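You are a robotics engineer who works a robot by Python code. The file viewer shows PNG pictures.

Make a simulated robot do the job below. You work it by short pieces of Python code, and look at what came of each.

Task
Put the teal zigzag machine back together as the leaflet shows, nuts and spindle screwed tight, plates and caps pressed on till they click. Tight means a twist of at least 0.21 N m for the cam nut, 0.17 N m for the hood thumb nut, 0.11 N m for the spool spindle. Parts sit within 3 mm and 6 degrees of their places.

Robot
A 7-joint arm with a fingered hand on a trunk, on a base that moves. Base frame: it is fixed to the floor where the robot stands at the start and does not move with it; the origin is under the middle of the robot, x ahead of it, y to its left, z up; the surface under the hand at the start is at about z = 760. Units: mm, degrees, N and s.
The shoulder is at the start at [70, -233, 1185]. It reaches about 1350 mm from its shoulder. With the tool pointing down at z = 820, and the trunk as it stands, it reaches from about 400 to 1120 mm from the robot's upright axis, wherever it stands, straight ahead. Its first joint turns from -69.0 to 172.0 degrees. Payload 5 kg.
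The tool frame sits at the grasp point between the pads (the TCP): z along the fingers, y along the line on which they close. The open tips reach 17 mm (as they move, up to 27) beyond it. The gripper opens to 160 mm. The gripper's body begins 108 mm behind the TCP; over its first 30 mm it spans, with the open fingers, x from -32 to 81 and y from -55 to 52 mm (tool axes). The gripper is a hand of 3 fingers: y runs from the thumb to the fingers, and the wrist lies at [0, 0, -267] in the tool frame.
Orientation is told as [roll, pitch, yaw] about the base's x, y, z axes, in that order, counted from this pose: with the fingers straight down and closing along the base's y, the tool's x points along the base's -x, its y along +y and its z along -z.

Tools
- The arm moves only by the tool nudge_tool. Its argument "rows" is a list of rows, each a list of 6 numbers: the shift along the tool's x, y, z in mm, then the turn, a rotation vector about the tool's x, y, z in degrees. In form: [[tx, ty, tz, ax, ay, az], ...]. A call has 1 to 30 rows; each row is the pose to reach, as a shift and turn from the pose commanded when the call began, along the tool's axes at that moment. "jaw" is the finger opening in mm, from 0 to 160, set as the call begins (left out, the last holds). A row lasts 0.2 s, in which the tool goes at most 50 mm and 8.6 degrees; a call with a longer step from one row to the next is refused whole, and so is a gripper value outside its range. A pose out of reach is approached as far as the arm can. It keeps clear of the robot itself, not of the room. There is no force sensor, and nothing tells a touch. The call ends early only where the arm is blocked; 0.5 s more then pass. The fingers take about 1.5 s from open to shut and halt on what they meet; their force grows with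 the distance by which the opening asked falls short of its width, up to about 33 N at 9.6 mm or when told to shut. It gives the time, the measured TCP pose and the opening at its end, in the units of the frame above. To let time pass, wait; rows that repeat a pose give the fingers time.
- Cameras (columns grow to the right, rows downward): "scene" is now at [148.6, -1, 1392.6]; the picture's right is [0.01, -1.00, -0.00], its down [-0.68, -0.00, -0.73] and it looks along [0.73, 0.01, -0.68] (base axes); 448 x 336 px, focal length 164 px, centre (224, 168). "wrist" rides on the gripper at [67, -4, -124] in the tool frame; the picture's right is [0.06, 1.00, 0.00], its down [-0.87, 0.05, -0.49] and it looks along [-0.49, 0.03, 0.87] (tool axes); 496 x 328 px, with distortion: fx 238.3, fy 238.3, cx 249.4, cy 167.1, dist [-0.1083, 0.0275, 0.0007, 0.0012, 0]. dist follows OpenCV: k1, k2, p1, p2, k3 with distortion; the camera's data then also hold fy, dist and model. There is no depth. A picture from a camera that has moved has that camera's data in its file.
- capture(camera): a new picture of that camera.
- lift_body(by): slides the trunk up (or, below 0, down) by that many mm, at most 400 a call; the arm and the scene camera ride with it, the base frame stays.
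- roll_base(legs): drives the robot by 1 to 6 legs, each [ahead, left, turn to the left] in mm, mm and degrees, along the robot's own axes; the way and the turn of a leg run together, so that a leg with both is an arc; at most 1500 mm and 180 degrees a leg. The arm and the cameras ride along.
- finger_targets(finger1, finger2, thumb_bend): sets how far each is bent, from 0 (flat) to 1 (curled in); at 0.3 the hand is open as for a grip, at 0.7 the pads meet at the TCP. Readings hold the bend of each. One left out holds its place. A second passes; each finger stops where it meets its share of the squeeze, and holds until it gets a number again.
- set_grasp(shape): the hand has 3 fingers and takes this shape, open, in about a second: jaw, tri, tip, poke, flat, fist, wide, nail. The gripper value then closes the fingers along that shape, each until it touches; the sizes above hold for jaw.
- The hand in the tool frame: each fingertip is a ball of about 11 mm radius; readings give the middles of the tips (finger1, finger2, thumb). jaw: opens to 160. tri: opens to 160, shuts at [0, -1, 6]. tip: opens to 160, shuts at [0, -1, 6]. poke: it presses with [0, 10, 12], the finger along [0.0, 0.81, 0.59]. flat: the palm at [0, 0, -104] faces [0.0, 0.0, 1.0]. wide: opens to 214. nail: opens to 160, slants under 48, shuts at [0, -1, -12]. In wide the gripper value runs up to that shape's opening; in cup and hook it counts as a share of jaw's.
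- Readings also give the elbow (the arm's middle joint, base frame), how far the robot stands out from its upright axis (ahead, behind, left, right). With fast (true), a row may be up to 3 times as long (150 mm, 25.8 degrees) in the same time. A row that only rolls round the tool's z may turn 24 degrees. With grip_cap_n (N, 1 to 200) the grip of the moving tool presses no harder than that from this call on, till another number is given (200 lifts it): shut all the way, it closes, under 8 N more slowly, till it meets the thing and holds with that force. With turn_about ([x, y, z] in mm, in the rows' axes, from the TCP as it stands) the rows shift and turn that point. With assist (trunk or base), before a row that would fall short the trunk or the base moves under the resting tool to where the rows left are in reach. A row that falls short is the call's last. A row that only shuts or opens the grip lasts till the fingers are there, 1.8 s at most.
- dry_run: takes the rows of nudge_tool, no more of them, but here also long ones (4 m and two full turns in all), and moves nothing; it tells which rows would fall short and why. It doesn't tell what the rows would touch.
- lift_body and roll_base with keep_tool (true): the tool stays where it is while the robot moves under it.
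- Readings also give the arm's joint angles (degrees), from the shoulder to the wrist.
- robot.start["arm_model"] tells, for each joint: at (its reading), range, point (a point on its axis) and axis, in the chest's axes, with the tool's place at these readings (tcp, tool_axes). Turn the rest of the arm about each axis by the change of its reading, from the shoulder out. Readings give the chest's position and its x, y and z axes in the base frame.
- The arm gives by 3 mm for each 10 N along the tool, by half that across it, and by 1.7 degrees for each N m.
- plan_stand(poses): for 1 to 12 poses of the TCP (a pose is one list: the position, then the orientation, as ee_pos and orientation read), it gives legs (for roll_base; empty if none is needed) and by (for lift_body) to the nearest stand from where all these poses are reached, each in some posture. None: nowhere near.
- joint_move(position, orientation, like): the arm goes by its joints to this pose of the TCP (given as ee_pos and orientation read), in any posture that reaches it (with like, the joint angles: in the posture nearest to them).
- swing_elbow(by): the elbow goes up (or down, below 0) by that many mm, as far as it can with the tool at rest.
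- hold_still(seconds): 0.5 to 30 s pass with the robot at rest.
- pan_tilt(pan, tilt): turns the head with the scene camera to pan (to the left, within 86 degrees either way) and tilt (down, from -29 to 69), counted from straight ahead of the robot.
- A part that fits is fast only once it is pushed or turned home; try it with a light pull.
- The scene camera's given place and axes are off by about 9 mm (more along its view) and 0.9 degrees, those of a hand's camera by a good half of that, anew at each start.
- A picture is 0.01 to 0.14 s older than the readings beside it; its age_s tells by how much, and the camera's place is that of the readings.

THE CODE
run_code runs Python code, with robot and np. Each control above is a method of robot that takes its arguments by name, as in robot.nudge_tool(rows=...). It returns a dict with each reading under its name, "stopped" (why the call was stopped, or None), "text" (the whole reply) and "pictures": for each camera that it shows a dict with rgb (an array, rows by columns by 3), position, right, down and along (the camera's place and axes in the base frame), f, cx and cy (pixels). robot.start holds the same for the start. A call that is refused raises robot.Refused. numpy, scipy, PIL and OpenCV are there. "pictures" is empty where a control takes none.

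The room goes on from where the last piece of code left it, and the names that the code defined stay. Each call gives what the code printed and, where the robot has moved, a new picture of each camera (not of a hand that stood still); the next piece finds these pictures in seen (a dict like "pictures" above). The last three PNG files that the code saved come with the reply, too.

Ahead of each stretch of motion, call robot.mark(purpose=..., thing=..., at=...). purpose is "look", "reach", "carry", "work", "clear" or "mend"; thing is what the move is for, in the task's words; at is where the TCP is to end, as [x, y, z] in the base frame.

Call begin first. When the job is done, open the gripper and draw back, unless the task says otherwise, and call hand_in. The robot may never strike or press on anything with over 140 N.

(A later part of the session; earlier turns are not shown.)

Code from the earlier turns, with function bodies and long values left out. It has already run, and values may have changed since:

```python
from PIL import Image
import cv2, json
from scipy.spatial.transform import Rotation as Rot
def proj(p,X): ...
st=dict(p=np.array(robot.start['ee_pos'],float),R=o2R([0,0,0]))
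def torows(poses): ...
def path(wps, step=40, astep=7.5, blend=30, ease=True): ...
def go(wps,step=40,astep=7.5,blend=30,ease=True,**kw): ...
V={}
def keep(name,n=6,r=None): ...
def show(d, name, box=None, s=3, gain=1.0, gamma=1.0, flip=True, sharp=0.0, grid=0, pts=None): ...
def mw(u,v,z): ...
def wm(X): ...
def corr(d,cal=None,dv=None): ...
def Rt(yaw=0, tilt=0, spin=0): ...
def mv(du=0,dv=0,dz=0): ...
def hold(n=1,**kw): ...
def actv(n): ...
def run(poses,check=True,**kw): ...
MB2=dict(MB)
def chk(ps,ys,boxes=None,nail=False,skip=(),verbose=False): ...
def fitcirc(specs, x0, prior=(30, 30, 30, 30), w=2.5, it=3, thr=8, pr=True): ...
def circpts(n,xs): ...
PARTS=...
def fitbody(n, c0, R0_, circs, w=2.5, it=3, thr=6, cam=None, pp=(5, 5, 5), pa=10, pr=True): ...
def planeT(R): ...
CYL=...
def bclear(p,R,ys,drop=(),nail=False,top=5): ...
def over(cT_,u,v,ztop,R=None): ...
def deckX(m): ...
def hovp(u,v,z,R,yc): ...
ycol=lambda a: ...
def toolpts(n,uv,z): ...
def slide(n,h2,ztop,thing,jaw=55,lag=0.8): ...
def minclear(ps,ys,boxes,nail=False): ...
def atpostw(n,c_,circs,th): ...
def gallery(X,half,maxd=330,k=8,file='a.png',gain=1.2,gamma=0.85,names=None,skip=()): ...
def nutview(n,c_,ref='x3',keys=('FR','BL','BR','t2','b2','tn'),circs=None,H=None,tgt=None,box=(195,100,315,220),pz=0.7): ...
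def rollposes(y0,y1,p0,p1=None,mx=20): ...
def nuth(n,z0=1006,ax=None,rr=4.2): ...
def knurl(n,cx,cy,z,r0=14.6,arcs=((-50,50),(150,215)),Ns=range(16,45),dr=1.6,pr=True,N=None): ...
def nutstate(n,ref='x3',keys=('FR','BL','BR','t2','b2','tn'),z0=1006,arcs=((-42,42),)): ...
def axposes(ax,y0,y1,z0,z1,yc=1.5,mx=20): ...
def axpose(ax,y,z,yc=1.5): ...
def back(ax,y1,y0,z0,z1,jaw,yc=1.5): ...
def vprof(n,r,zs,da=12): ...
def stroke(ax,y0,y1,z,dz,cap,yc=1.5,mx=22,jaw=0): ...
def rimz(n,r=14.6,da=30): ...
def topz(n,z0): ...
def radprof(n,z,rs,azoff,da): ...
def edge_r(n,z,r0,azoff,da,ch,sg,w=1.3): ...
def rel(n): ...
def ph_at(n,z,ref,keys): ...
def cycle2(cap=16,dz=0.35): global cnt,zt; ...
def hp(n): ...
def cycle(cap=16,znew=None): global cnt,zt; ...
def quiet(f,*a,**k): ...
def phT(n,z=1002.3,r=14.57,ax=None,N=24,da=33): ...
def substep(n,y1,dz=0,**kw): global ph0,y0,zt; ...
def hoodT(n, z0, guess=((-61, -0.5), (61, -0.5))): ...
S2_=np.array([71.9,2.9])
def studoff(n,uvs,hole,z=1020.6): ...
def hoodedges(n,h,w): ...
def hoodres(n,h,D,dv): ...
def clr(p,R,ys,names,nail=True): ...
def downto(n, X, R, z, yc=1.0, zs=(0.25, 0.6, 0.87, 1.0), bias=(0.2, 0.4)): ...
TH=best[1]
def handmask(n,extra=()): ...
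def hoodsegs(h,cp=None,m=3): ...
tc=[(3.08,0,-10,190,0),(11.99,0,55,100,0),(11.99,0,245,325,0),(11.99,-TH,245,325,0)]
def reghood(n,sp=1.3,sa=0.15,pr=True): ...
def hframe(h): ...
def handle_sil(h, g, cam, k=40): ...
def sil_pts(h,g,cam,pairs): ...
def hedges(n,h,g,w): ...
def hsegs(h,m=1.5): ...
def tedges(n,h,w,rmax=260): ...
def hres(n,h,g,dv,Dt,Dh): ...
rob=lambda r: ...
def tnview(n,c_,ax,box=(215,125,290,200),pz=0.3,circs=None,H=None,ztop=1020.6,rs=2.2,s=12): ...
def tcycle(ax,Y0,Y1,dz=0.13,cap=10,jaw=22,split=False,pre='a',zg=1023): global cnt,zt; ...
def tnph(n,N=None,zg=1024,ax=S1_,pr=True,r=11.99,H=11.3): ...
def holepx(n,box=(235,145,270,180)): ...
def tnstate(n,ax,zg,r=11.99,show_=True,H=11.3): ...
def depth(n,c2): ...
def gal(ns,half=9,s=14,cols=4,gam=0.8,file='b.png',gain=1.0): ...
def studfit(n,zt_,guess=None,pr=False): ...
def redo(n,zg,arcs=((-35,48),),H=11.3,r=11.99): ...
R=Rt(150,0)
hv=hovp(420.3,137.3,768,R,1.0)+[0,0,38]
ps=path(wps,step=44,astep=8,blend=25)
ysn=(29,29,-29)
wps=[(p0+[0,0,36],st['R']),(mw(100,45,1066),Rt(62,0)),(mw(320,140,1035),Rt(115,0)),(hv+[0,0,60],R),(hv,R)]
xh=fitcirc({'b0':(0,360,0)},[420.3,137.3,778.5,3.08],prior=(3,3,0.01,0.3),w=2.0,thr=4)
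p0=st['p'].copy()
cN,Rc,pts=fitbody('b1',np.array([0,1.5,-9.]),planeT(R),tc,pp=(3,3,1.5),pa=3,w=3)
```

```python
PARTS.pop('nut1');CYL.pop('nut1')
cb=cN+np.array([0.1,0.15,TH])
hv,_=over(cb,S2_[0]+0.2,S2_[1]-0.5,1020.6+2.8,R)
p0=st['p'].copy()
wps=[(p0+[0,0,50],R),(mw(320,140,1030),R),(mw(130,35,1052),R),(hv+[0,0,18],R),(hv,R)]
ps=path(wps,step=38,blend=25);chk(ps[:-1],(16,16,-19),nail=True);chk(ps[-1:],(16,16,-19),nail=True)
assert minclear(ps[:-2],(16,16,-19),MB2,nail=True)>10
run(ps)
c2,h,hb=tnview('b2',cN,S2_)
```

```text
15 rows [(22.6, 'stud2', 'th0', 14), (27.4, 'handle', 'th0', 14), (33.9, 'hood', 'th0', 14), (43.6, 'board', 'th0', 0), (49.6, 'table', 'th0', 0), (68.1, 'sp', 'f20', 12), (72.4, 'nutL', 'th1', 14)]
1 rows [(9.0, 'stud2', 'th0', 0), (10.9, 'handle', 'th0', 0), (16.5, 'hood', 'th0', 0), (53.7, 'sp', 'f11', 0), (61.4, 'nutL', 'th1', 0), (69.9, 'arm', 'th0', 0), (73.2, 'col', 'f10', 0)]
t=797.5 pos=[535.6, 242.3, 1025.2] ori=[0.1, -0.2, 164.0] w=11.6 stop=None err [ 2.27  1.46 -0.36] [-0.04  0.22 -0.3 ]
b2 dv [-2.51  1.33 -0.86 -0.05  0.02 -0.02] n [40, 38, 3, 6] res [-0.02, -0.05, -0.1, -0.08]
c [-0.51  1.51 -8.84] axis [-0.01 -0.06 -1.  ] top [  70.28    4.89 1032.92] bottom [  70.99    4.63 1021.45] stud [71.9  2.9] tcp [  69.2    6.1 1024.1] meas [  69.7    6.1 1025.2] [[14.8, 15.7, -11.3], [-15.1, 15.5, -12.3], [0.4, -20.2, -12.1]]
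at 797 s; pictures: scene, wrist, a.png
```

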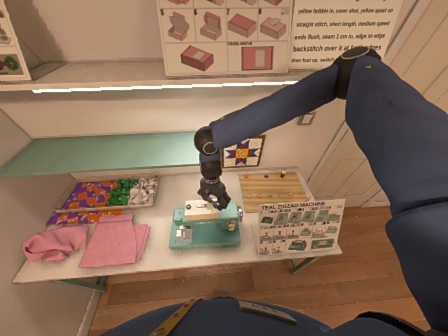

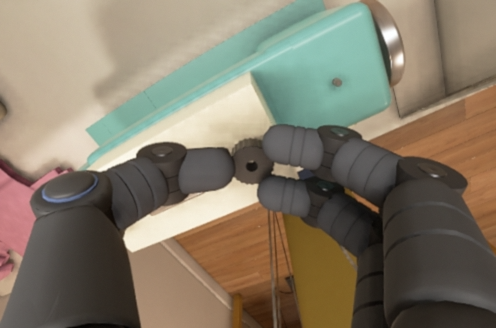

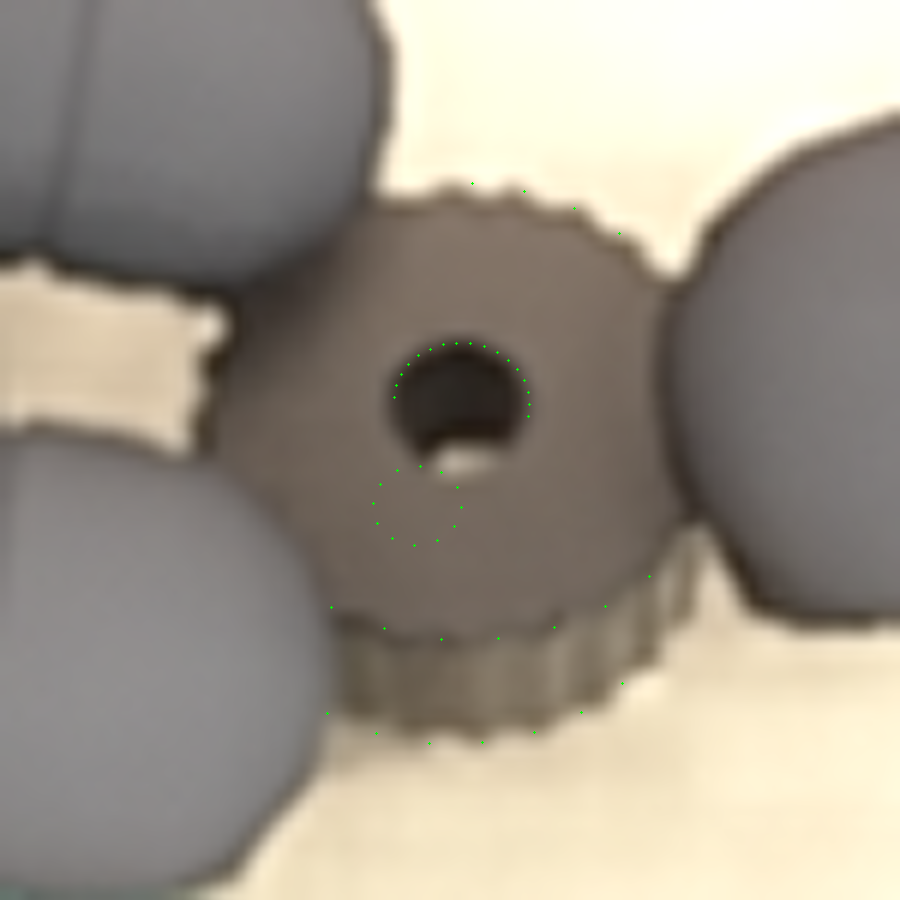

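```python
run([(st['p']+mv(0.3,-1.8,0.0),R)])
c2,h,hb=tnview('b3',cN,S2_)
import types
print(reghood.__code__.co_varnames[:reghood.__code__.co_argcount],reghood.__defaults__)
show(V['b3'],'b.png',(90,0,420,260),3,gain=1.0,gamma=1.2,pts=proj(corr(V['b3']),np.array([mw(u,v,1009.4) for u,v in [(89,v) for v in np.arange(-36,41,4)]+[(u,-36) for u in np.arange(-67,89,6)]+[(u,40.5) for u in np.arange(-67,89,6)]])))
```

```text
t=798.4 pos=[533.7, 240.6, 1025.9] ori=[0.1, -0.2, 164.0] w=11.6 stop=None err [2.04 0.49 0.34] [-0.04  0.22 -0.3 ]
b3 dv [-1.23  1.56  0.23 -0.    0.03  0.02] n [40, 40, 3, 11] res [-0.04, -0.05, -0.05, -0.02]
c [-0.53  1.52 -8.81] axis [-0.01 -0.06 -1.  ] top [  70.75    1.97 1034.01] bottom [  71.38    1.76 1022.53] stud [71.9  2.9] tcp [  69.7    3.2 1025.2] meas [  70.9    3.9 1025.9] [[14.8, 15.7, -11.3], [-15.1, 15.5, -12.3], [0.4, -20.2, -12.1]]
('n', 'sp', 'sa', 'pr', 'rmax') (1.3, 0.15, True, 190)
at 798 s; pictures: scene, wrist, a.png, b.png
```

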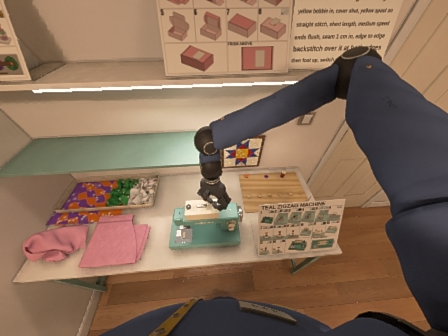

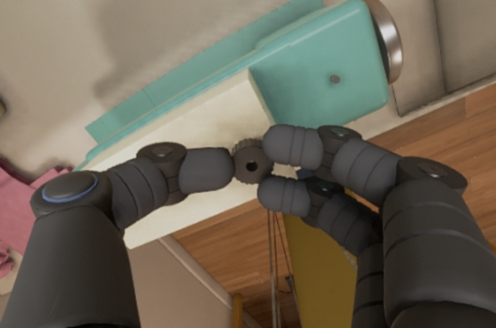

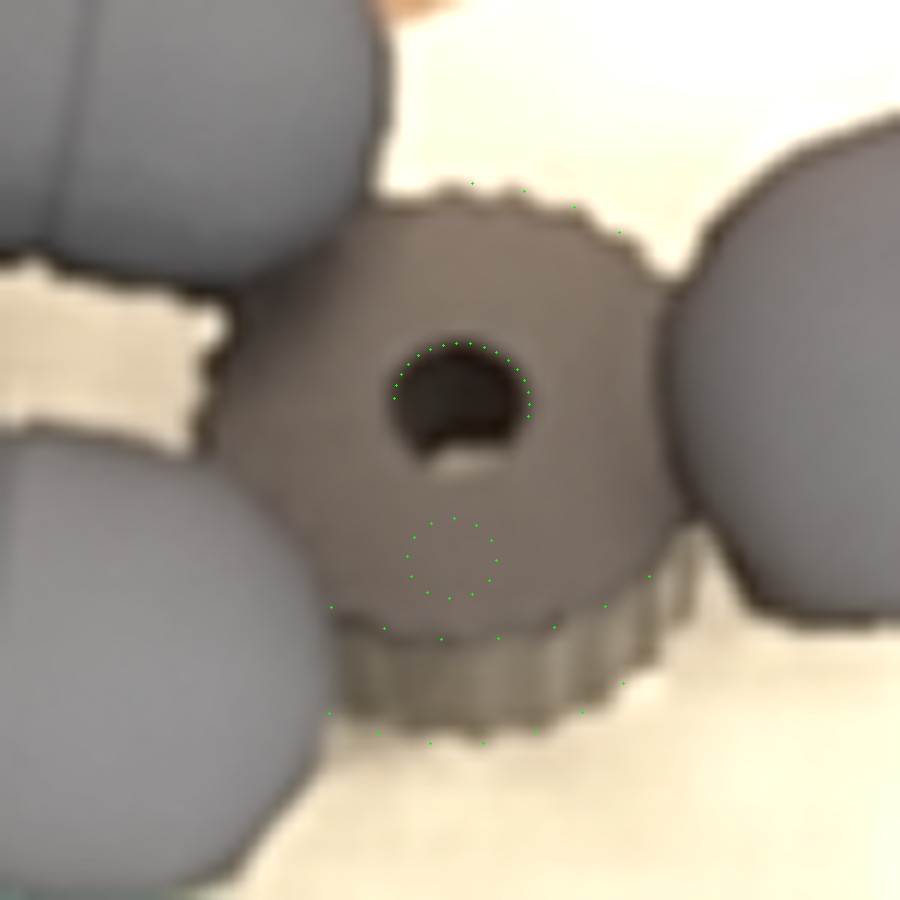

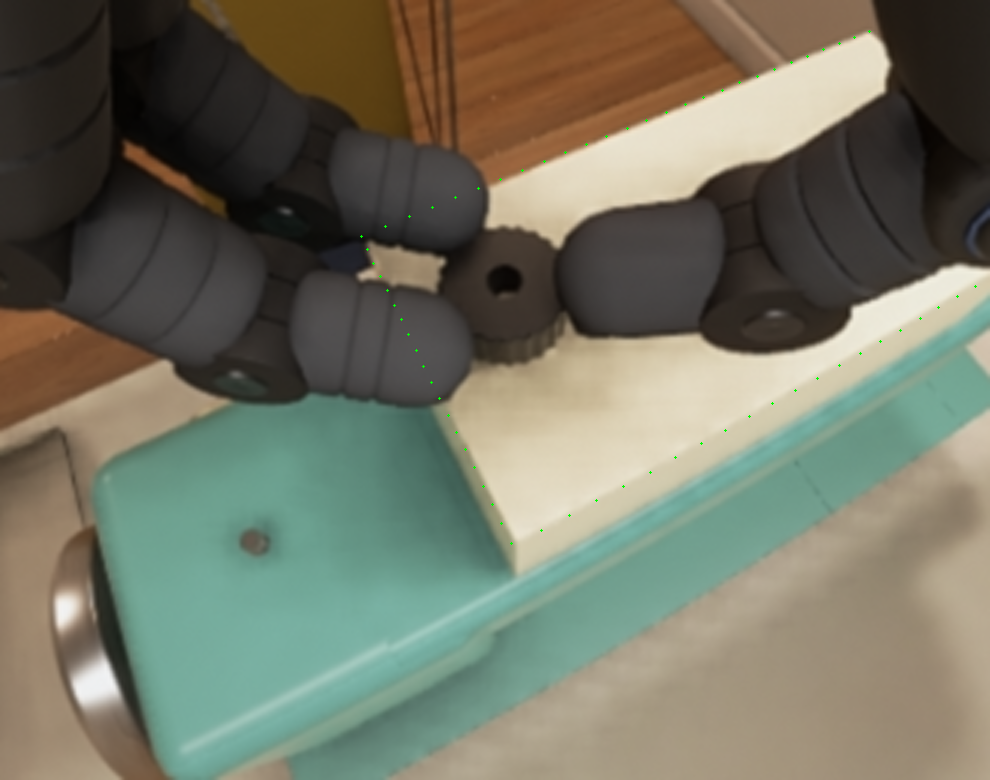

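```python
p0=st['p'].copy()
run([(p0+mv(0,0.15,-2.5),R),(p0+mv(0,0.25,-5.2),R)])
c2,h,hb=tnview('b4',cN,S2_)
```

```text
t=799.1 pos=[533.8, 240.3, 1019.5] ori=[0.1, -0.2, 164.0] w=11.6 stop=None err [ 1.89  0.13 -0.86] [-0.04  0.22 -0.3 ]
b4 dv [-1.6   0.72 -0.58 -0.07  0.   -0.04] n [40, 38, 0, 9] res [-0.02, 0.02, None, -0.03]
c [-0.38  1.49 -9.08] axis [-0.01 -0.07 -1.  ] top [  71.      2.55 1028.47] bottom [  71.81    2.24 1017.  ] stud [71.9  2.9] tcp [  69.9    3.6 1019.4] meas [  71.2    3.9 1019.5] [[14.8, 15.7, -11.3], [-15.1, 15.5, -12.3], [0.4, -20.2, -12.1]]
at 799 s; pictures: scene, wrist, a.png
```

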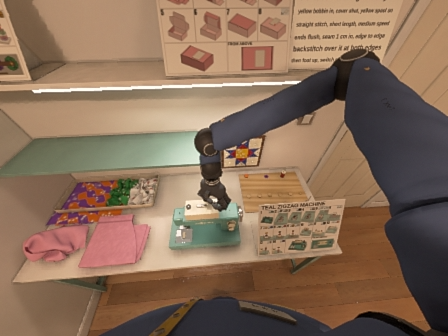

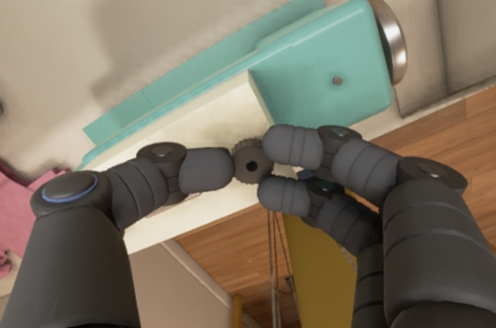

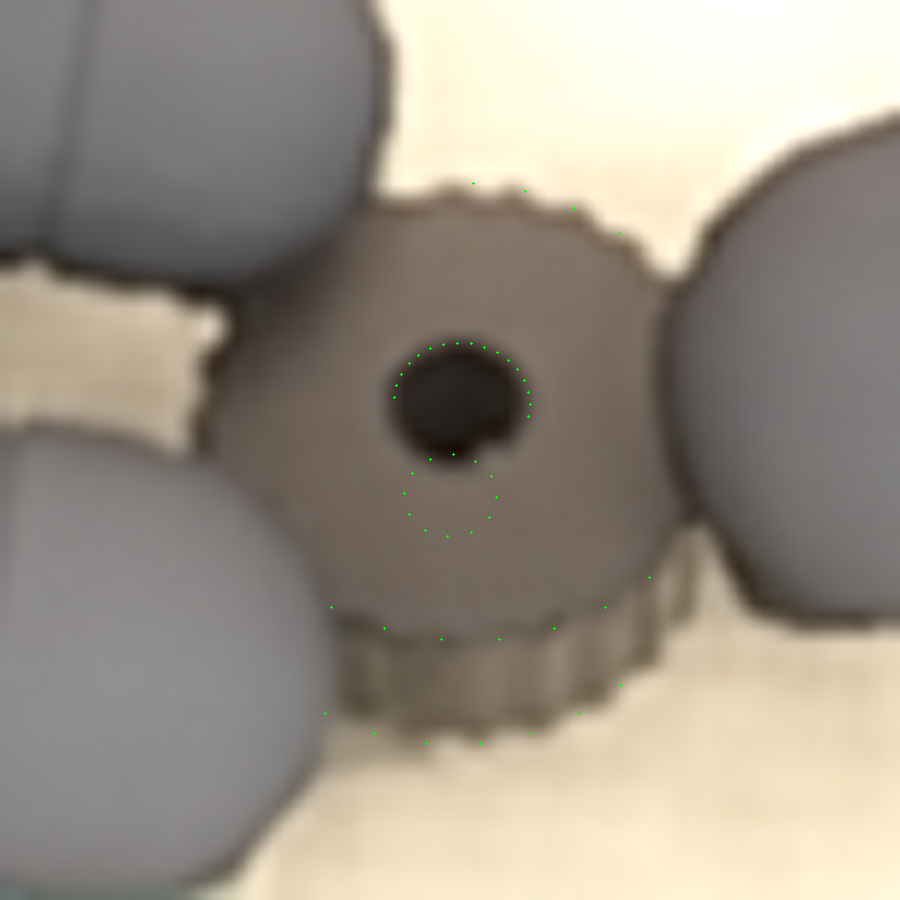

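```python
p0=st['p'].copy();print(wm(p0),wm(p0+R@[0,1,0]))
run([(np.r_[(p0+mv(0,0.3,0))[:2],1017.3],R),(np.r_[(p0+mv(0,0.5,0))[:2],1015.4],R)])
c2,h,hb=tnview('b5',cN,S2_)
AXN=wm(st['p']+R@[0,1,0])[:2];print(AXN)
```

```text
[  70.86    2.03 1020.36] [  71.72    1.53 1020.36]
t=799.8 pos=[532.7, 240.3, 1015.7] ori=[0.1, -0.2, 164.0] w=11.5 stop=None err [0.31 0.01 0.3 ] [-0.04  0.22 -0.3 ]
b5 dv [-1.7   1.37  0.26 -0.    0.04 -0.02] n [39, 33, 0, 9] res [-0.05, 0.06, None, -0.03]
c [-0.54  1.44 -8.46] axis [-0.01 -0.08 -1.  ] top [  71.27    2.3  1023.43] bottom [  72.05    1.9  1011.96] stud [71.9  2.9] tcp [  70.3    3.5 1015. ] meas [  70.9    2.8 1015.7] [[14.8, 15.7, -11.3], [-15.1, 15.5, -12.3], [0.4, -20.2, -12.1]]
[71.72  2.03]
at 800 s; pictures: scene, wrist, a.png
```

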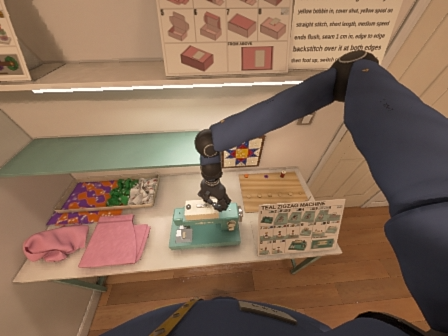

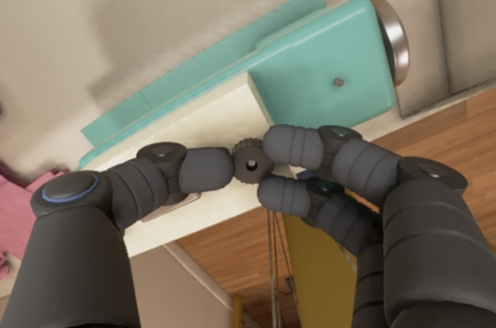

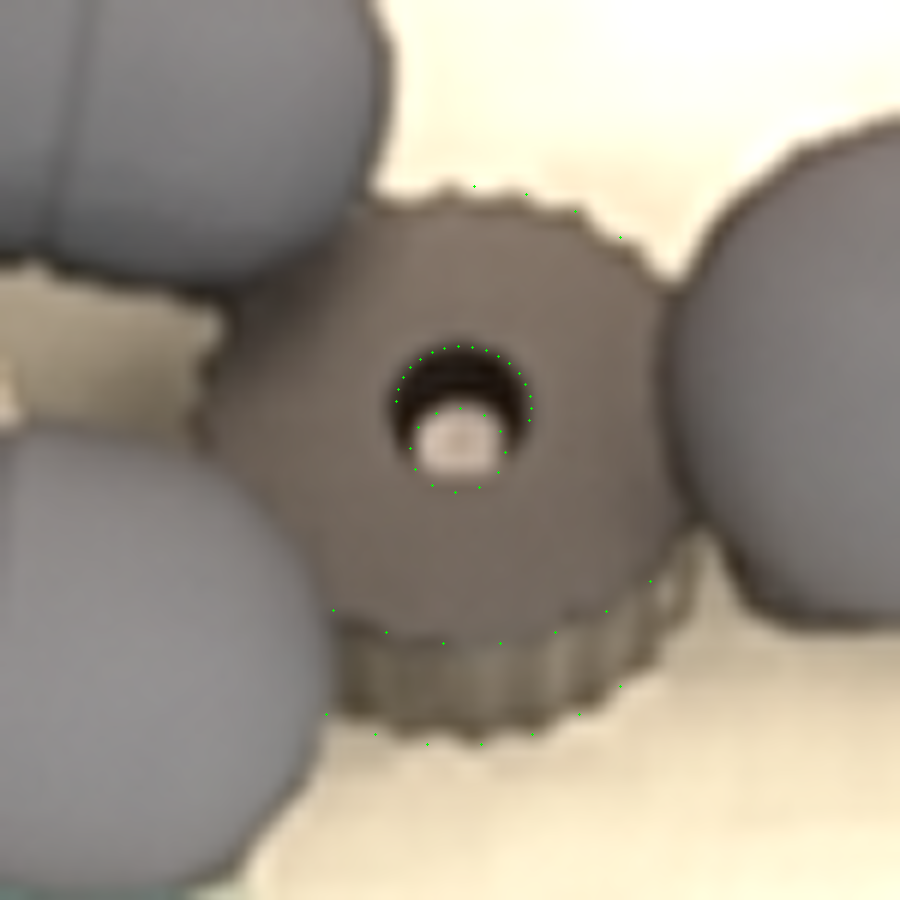

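```python
studfit('b5',-8.5,pr=True)
robot.mark(purpose='work',thing='second hood thumb nut',at=list(map(float,st['p'])))
run(axposes(AXN,150,54,1014.6,1014.2,1.0,20));print(st['r']['fingertips'])
zt=1015.6;cnt=6;cur=[54];zg=1024.2
c3,ph=tnstate('b6',S2_,zg,show_=False);cnt=7;print(c3,ph,V['b6']['off'])
def back(ax,y1,y0,z0,z1,jaw,yc=1.5):
    run([(st['p'].copy(),st['R'])]+axposes(ax,y1,y0,st['p'][2],z1,yc,23),jaw=jaw)
zt=1015.5
dp,fol,ze,c3=tcycle(S2_,151,54,cap=10,zg=zg,dz=0.1,pre='b')
```

```text
b5 hole [-0.25  1.63] off [ 2.09 -0.11] lv [ 66.  12. 118.] rms 6.0
t=801.4 pos=[534.3, 239.0, 1015.0] ori=[0.2, 0.0, 68.0] w=12.2 stop=None err [1.25 0.04 0.8 ] [ 0.07  0.19 -0.3 ]
[[14.8, 16.3, -12.6], [-14.9, 15.7, -12.6], [-0.3, -18.7, -13.0]]
[-0.31  1.79 -8.71] 10.177647127755167 1.6620468741076715
b7 t 805.9 depth 1.91 c [-0.3  2.1 -9.2] ph 10.1 -> 2.3 lost -0.8 fol nan | end [-0.3  1.9 -8. ] zerr 0.9 yawerr -0.5 [[15.4, 14.5, -12.0], [-14.6, 15.8, -11.8], [0.8, -18.5, -13.7]]
at 806 s; pictures: scene, wrist, a.png
```

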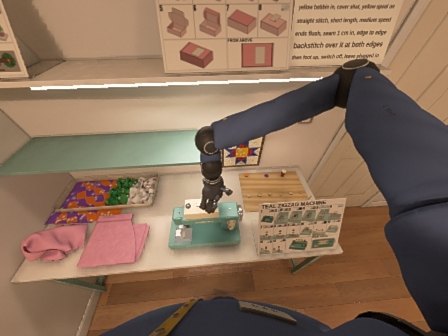

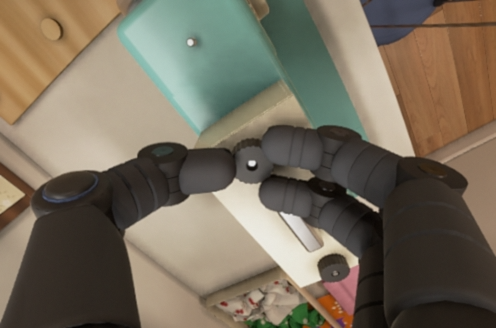

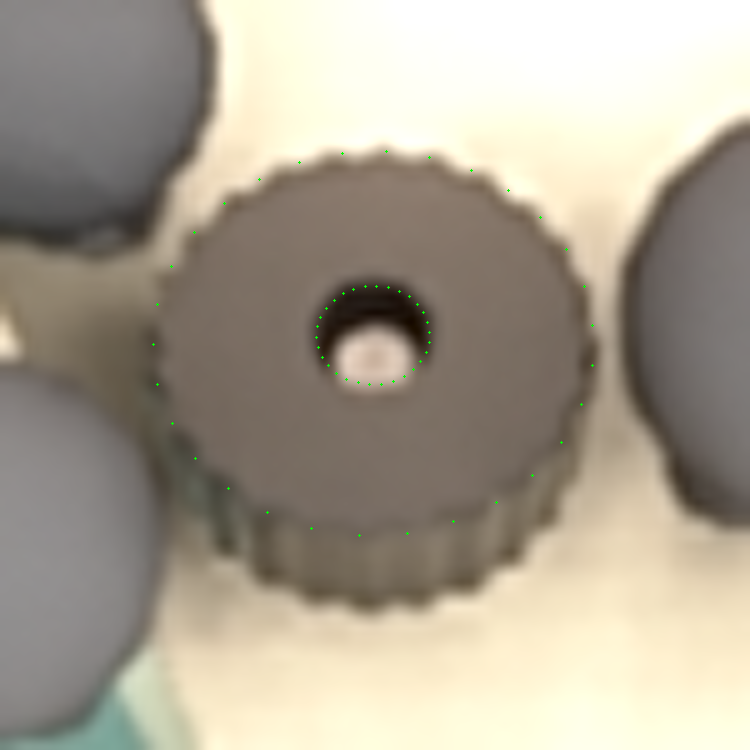

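```python
zg=1023.9
for i in range(6):
    dp,fol,ze,c3=tcycle(S2_,151,54,cap=12,zg=zg,dz=0.14,pre='b');zg-=0.25
    if abs(c3[0])>2.5 or abs(ze)>2: print('look');break
print(zt,zg)
```

```text
b9 t 810.7 depth 1.67 c [-0.9  1.8 -8.6] ph 2.2 -> 14.3 lost 4.1 fol nan | end [ 0.   1.3 -9.8] zerr -1.6 yawerr -0.6 [[15.1, 15.2, -11.7], [-14.9, 15.7, -11.5], [0.0, -18.7, -14.2]]
b11 t 815.6 depth 1.49 c [-0.2  1.3 -9.6] ph 14.9 -> 12.8 lost 4.9 fol nan | end [-0.4  2.  -9. ] zerr -1.0 yawerr -0.3 [[15.3, 14.8, -12.8], [-14.9, 16.0, -11.9], [0.0, -18.2, -13.7]]
b13 t 820.7 depth 1.33 c [-1.   1.1 -7. ] ph 12.7 -> 9.4 lost 3.8 fol nan | end [-0.8  1.9 -7.4] zerr 1.1 yawerr -0.4 [[15.7, 15.9, -10.9], [-14.8, 15.7, -12.0], [-0.2, -18.6, -14.3]]
b15 t 825.5 depth 1.36 c [-0.   0.8 -8.6] ph 9.3 -> 7.6 lost 5.2 fol nan | end [-0.1  1.7 -8.1] zerr 0.1 yawerr -0.3 [[15.8, 16.0, -10.9], [-15.3, 15.0, -10.8], [0.0, -19.4, -13.5]]
b17 t 830.8 depth 1.27 c [-0.2  1.5 -7.8] ph 7.6 -> 8.7 lost 8.1 fol nan | end [-0.2  2.1 -7.7] zerr 0.4 yawerr -0.6 [[14.8, 16.0, -11.6], [-15.2, 15.7, -12.7], [0.1, -19.1, -14.0]]
b19 t 835.2 depth 1.20 c [-0.2  2.  -8.1] ph 8.5 -> 0.6 lost -0.9 fol nan | end [-0.4  1.8 -7.9] zerr 0.3 yawerr -0.7 [[15.6, 14.9, -11.8], [-14.4, 14.9, -10.8], [-0.5, -18.8, -13.4]]
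1014.5600000000001 1022.4
at 835 s; pictures: scene, wrist, a.png
```

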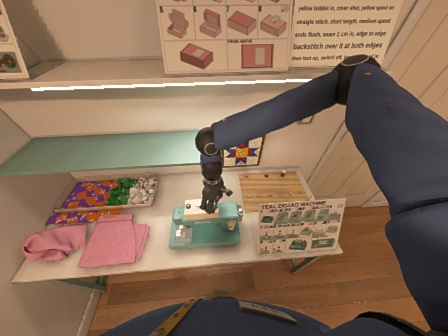

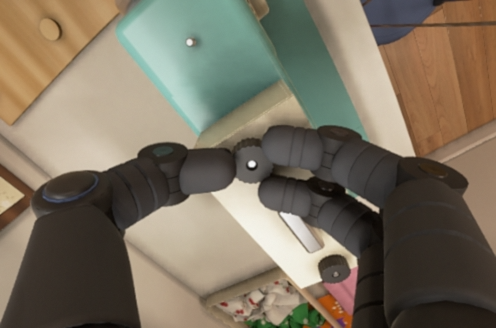

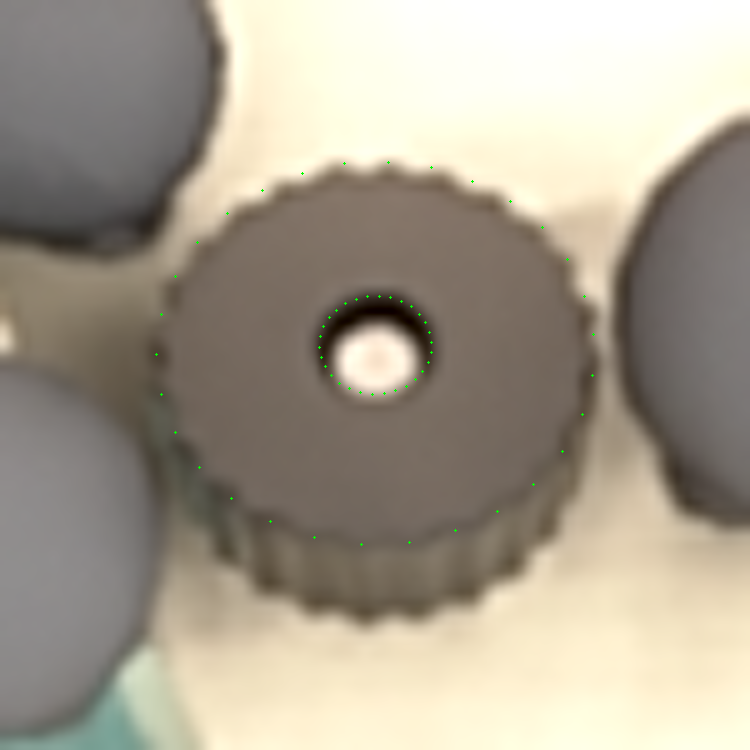

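```python
for i in range(5):
    dp,fol,ze,c3=tcycle(S2_,151,54,cap=14,zg=zg,dz=0.13,pre='b');zg-=0.25
    tp=np.array(st['r']['fingertips'])
    if abs(c3[0])>2 or abs(ze)>2 or abs(tp[0,1]-tp[1,1])>3.5: print('look');break
print(zt,zg)
gal(['b%d'%k for k in range(7,cnt,2)],cols=4,s=14,gain=0.8)
```

```text
b21 t 840.2 depth 1.11 c [-0.3  2.  -8.4] ph 0.5 -> 14.5 lost 6.0 fol nan | end [-0.9  2.3 -6.3] zerr 1.7 yawerr -0.3 [[15.4, 15.7, -12.1], [-14.8, 15.6, -10.9], [-0.3, -18.2, -13.5]]
b23 t 844.9 depth 0.97 c [-1.5  2.1 -8.1] ph 14.2 -> 7.3 lost 0.1 fol nan | end [-1.   2.6 -7.8] zerr 1.1 yawerr -0.7 [[15.1, 15.0, -12.4], [-15.1, 16.5, -10.3], [-0.3, -18.0, -12.8]]
b25 t 850.3 depth 0.90 c [-0.9  2.3 -8. ] ph 6.6 -> 2.3 lost 2.6 fol nan | end [-1.5  2.4 -6.3] zerr 0.7 yawerr -0.4 [[15.8, 14.7, -11.4], [-14.9, 16.4, -10.7], [0.0, -18.3, -14.3]]
b27 t 855.6 depth 0.87 c [-1.5  2.4 -7.3] ph 1.6 -> 12.0 lost 2.4 fol nan | end [-2.   2.1 -6.4] zerr 1.6 yawerr 0.0 [[15.4, 14.4, -11.0], [-15.6, 16.3, -11.0], [0.9, -19.5, -14.4]]
b29 t 860.3 depth 0.59 c [-1.6  2.2 -7.1] ph 11.4 -> 13.6 lost 9.2 fol nan | end [-1.2  1.7 -7.6] zerr -0.9 yawerr -0.2 [[14.9, 13.6, -12.2], [-15.2, 17.0, -10.7], [0.4, -18.6, -13.7]]
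1013.9100000000001 1021.15
at 860 s; pictures: scene, wrist, a.png, b.png
```

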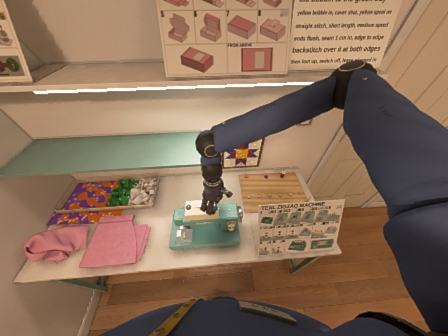

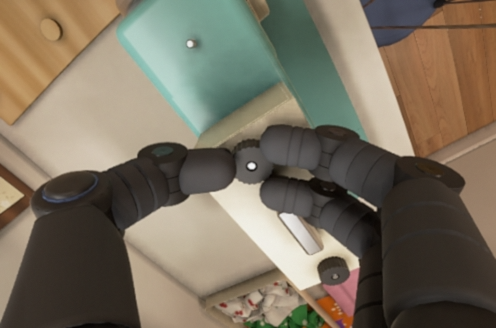

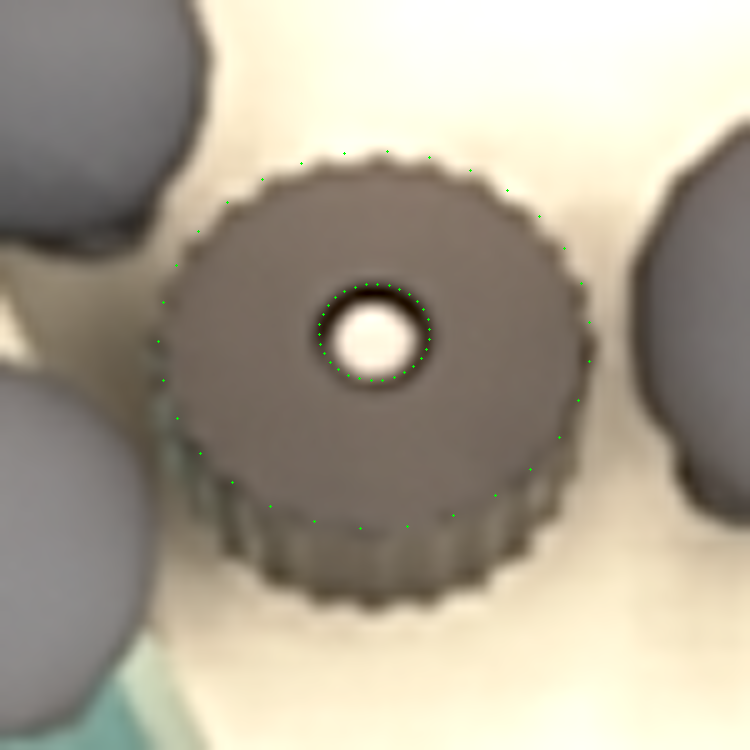

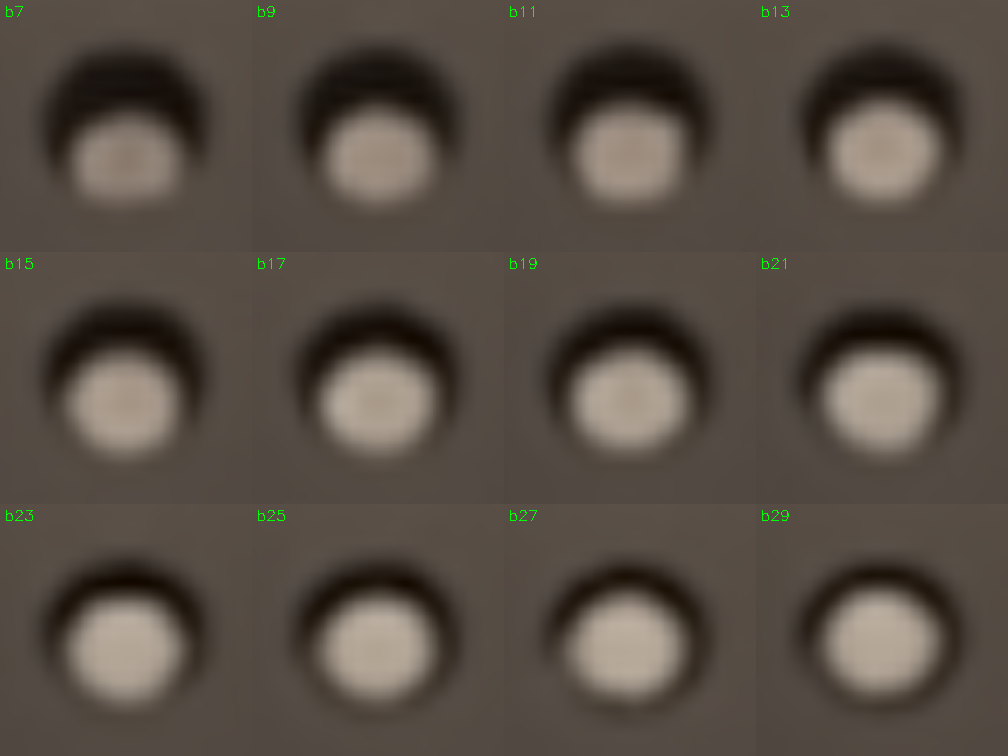

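```python
zg=1021.4
for i in range(3):
    dp,fol,ze,c3=tcycle(S2_,151,54,cap=14,zg=zg,dz=0.06,pre='b',split=True);zg-=0.2
    tp=np.array(st['r']['fingertips'])
    if not 5<fol<10.5 or abs(c3[0])>2.5 or abs(ze)>2.2 or abs(tp[0,1]-tp[1,1])>4.5: print('look');break
print(zt,zg)
gal(['b%d'%k for k in range(cnt-3,cnt)],half=32,s=6,cols=3,file='c.png',gain=1.3)
```

```text
b31 t 865.4 depth 0.40 c [-1.1  2.8 -7.5] ph 13.5 -> 3.9 lost -2.5 fol 7.5 | end [-1.6  2.2 -6.5] zerr 1.5 yawerr -0.5 [[14.9, 14.6, -11.4], [-15.5, 17.0, -11.5], [0.2, -18.1, -14.0]]
b34 t 871.3 depth 0.30 c [-0.6  2.2 -8.8] ph 3.9 -> 1.4 lost 4.5 fol 7.2 | end [-1.2  2.3 -6.5] zerr 1.4 yawerr -0.2 [[15.2, 14.7, -10.8], [-15.1, 16.2, -10.9], [0.4, -17.8, -14.1]]
b37 t 877.2 depth 0.30 c [-1.8  2.7 -6.7] ph 0.0 -> 14.7 lost 6.7 fol 7.7 | end [-1.6  2.3 -6.3] zerr 1.5 yawerr -0.3 [[15.5, 14.9, -11.3], [-14.8, 16.5, -10.7], [-0.1, -17.8, -13.4]]
1013.7300000000002 1020.7999999999998
at 877 s; pictures: scene, wrist, a.png, c.png
```

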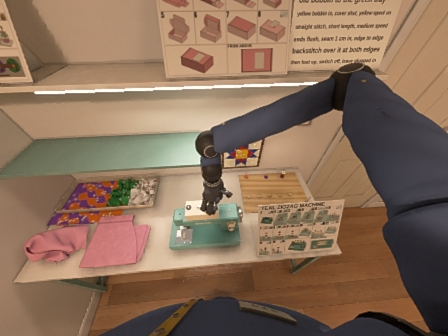

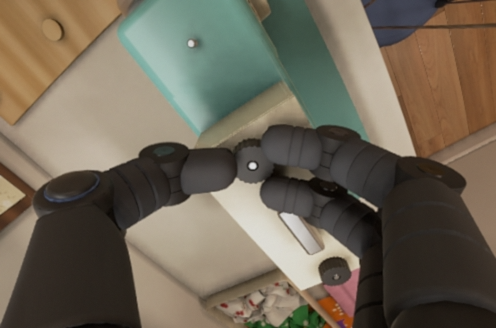

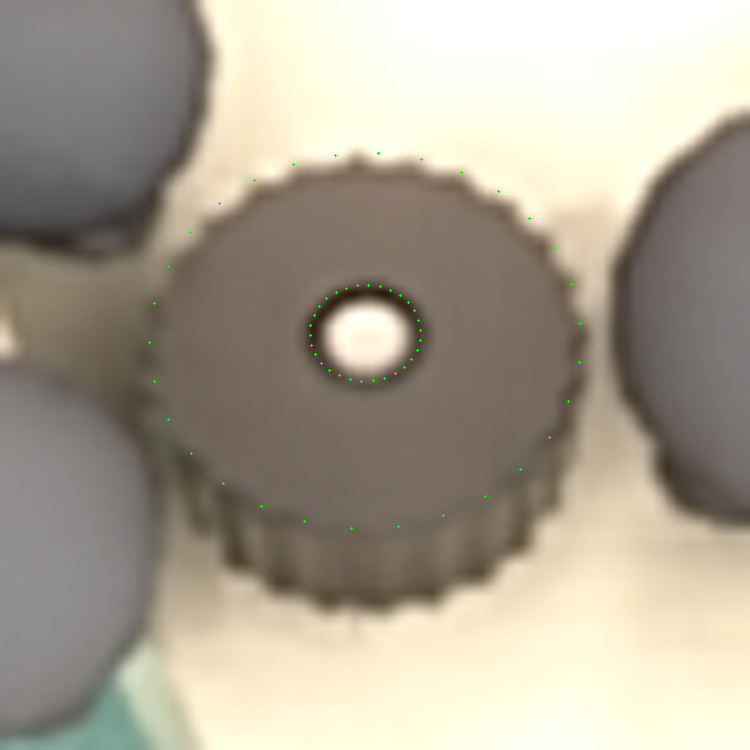

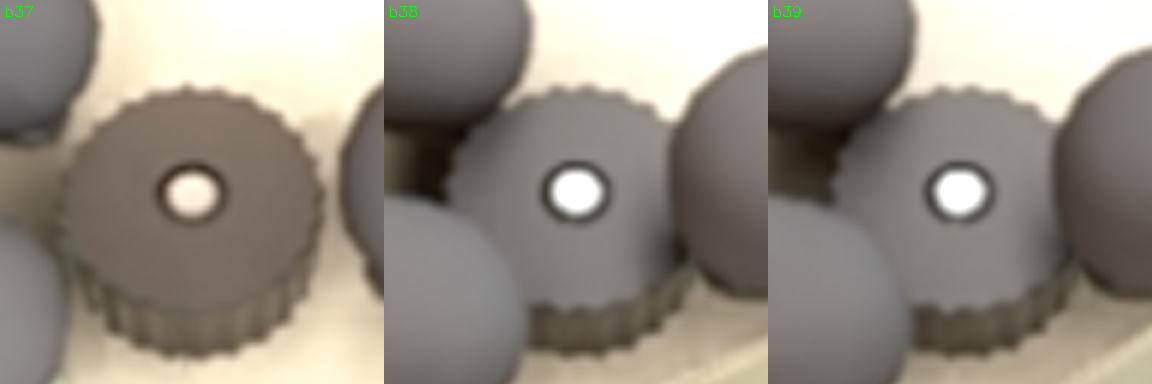

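```python
def tview(pre,zg,arcs=((-35,48),),H=11.3,r=11.99):
    global cnt
    n=pre+str(cnt);cnt+=1;keep(n);V[n]['dv']=np.zeros(6)
    p,R=actv(n);zt_=0.5*(wm(p)[2]+V[n]['meas'][0][2])-zg;c2,off=studfit(n,zt_);V[n]['c2']=c2
    g=wm(p+R@c2);ph=knurl(n,g[0],g[1],g[2]-H,r0=r,arcs=arcs,N=24,pr=False)%15
    pc,Rc=V[n]['cmd'];pm,Rm=V[n]['meas'];rz=0.5*(Rot.from_matrix(Rc.T@R).as_rotvec(degrees=True)[2]+Rot.from_matrix(Rc.T@Rm).as_rotvec(degrees=True)[2])
    print(n,'c',c2.round(1),'off %.2f ph %.1f rz %.2f'%(off,ph,rz),'dev',(Rc.T@(0.5*(p+pm)-pc)).round(1),V[n]['tips'].tolist())
    return ph,rz,c2
zg=1020.9
quiet(back,AXN,54,151,zt,zt-0.1,22,1.0);zt-=0.1
ph0,rz,_=tview('b',zg)
quiet(stroke,AXN,151,128.5,zt,0,27,1.0);cur[0]=128.5
ph0,rz,_=tview('b',zg)
for Y in (106,83.5,61):
    if rz<-0.35: break
    quiet(run,[axpose(AXN,Y,zt,1.0)]);cur[0]=Y
    ph,rz,_=tview('b',zg);f=(ph0-ph)%15;ph0=ph;print('   followed (mod 15) %.1f'%f)
    if not 5<f<10: break
gal(['b%d'%k for k in range(cnt-3,cnt)],half=32,s=6,cols=3,file='c.png',gain=1.3)
```

```text
b40 c [-1.1  2.  -7.1] off 0.23 ph 14.6 rz 0.07 dev [ 2.7 -0.6 -0.1] [[15.3, 20.8, -12.2], [-15.5, 22.0, -11.1], [0.6, -22.8, -13.5]]
b41 c [-0.8  2.  -7.1] off 0.14 ph 9.0 rz 0.16 dev [ 2.2 -1.7 -0.2] [[15.9, 15.3, -11.2], [-15.1, 16.5, -11.0], [0.1, -18.9, -12.8]]
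b42 c [-1.4  2.4 -6.8] off 0.74 ph 3.8 rz -0.12 dev [ 2.  -1.2 -0.5] [[15.3, 14.9, -11.0], [-15.1, 16.5, -11.0], [-0.5, -18.7, -14.8]]
   followed (mod 15) 5.1
b43 c [-1.3  2.1 -6.7] off 0.15 ph 1.1 rz -0.17 dev [ 1.6 -2.1 -0.5] [[14.7, 14.7, -10.5], [-15.1, 16.5, -11.0], [-0.5, -18.4, -14.0]]
   followed (mod 15) 2.7
at 887 s; pictures: scene, wrist, c.png
```

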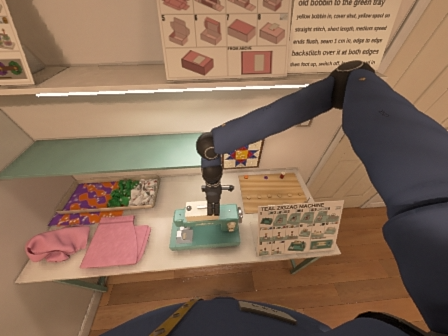

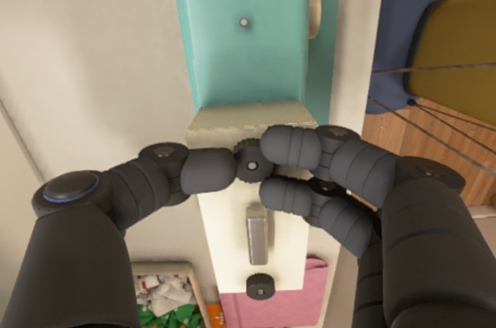

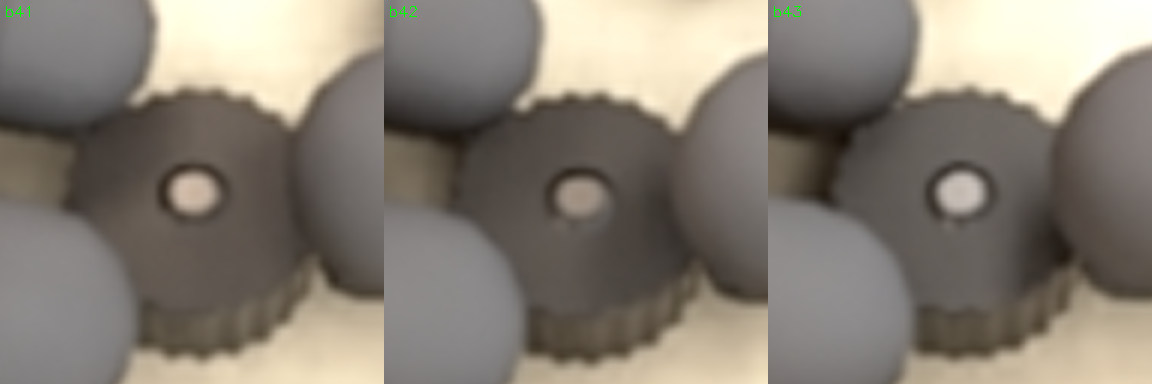

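```python
for Y in (76,68.5,61,54):
    quiet(run,[axpose(AXN,Y,zt,1.0)]);cur[0]=Y
    ph,rz,_=tview('b',zg);f=(ph0-ph+3)%15-3;ph0=ph;print('   followed %.1f'%f)
    if f<1.8: break
gal(['b%d'%k for k in range(cnt-3,cnt)],half=32,s=6,cols=3,file='c.png',gain=1.3)
```

```text
b44 c [-1.1  2.1 -7. ] off 0.04 ph 9.8 rz -0.31 dev [ 1.7 -2.6 -0.2] [[14.7, 14.7, -10.5], [-15.1, 16.5, -11.0], [-0.5, -18.4, -14.0]]
   followed 6.3
b45 c [-1.3  2.1 -6.8] off 0.04 ph 3.6 rz -0.64 dev [ 0.9 -2.4 -0.4] [[14.7, 14.7, -10.5], [-15.7, 16.8, -11.2], [-0.5, -18.4, -14.0]]
   followed 6.2
b46 c [-0.8  2.2 -7.8] off -0.12 ph 13.7 rz -0.51 dev [ 1.5 -2.4  0.5] [[15.1, 14.1, -11.2], [-15.7, 16.8, -11.2], [-0.5, -18.4, -14.0]]
   followed 4.9
b47 c [-1.3  2.5 -7.3] off -0.12 ph 11.7 rz -0.67 dev [ 1.9 -2.6  0.1] [[15.4, 14.0, -11.5], [-15.7, 16.8, -11.2], [-0.5, -18.4, -14.0]]
   followed 2.1
at 890 s; pictures: scene, wrist, c.png
```

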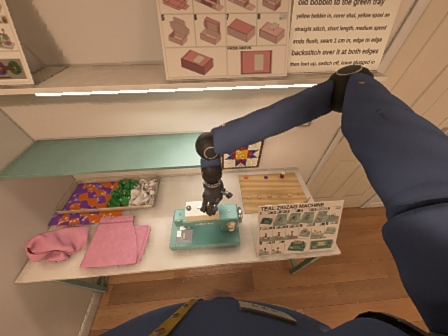

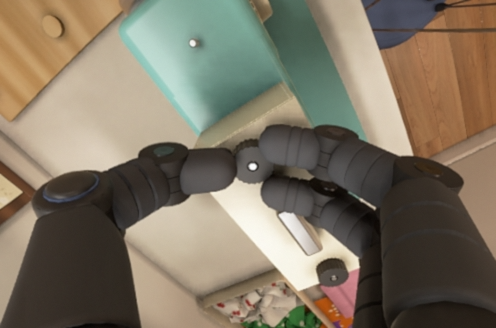

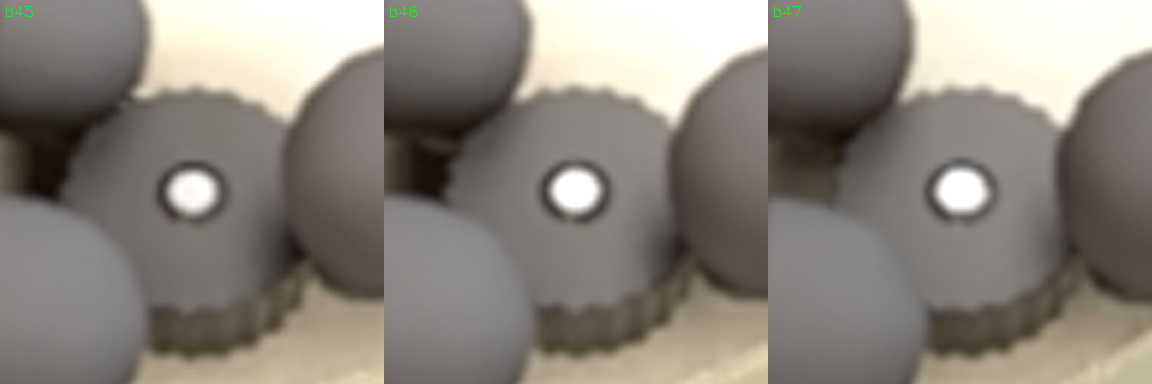

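```python
print(V['LA']['rgb'].shape,V['LB']['rgb'].shape,[k for k in V if k[0] in 'L'])
for n,f in (('LA','a.png'),('LB','b.png')):
    im=V[n].get('f32',V[n]['rgb'].astype(np.float32))
    Image.fromarray(np.clip(cv2.resize(im,None,fx=3,fy=3,interpolation=cv2.INTER_CUBIC),0,255).astype(np.uint8)).save(f)
```

```text
(328, 496, 3) (328, 496, 3) ['LA', 'LB']
at 890 s; pictures: a.png, b.png
```

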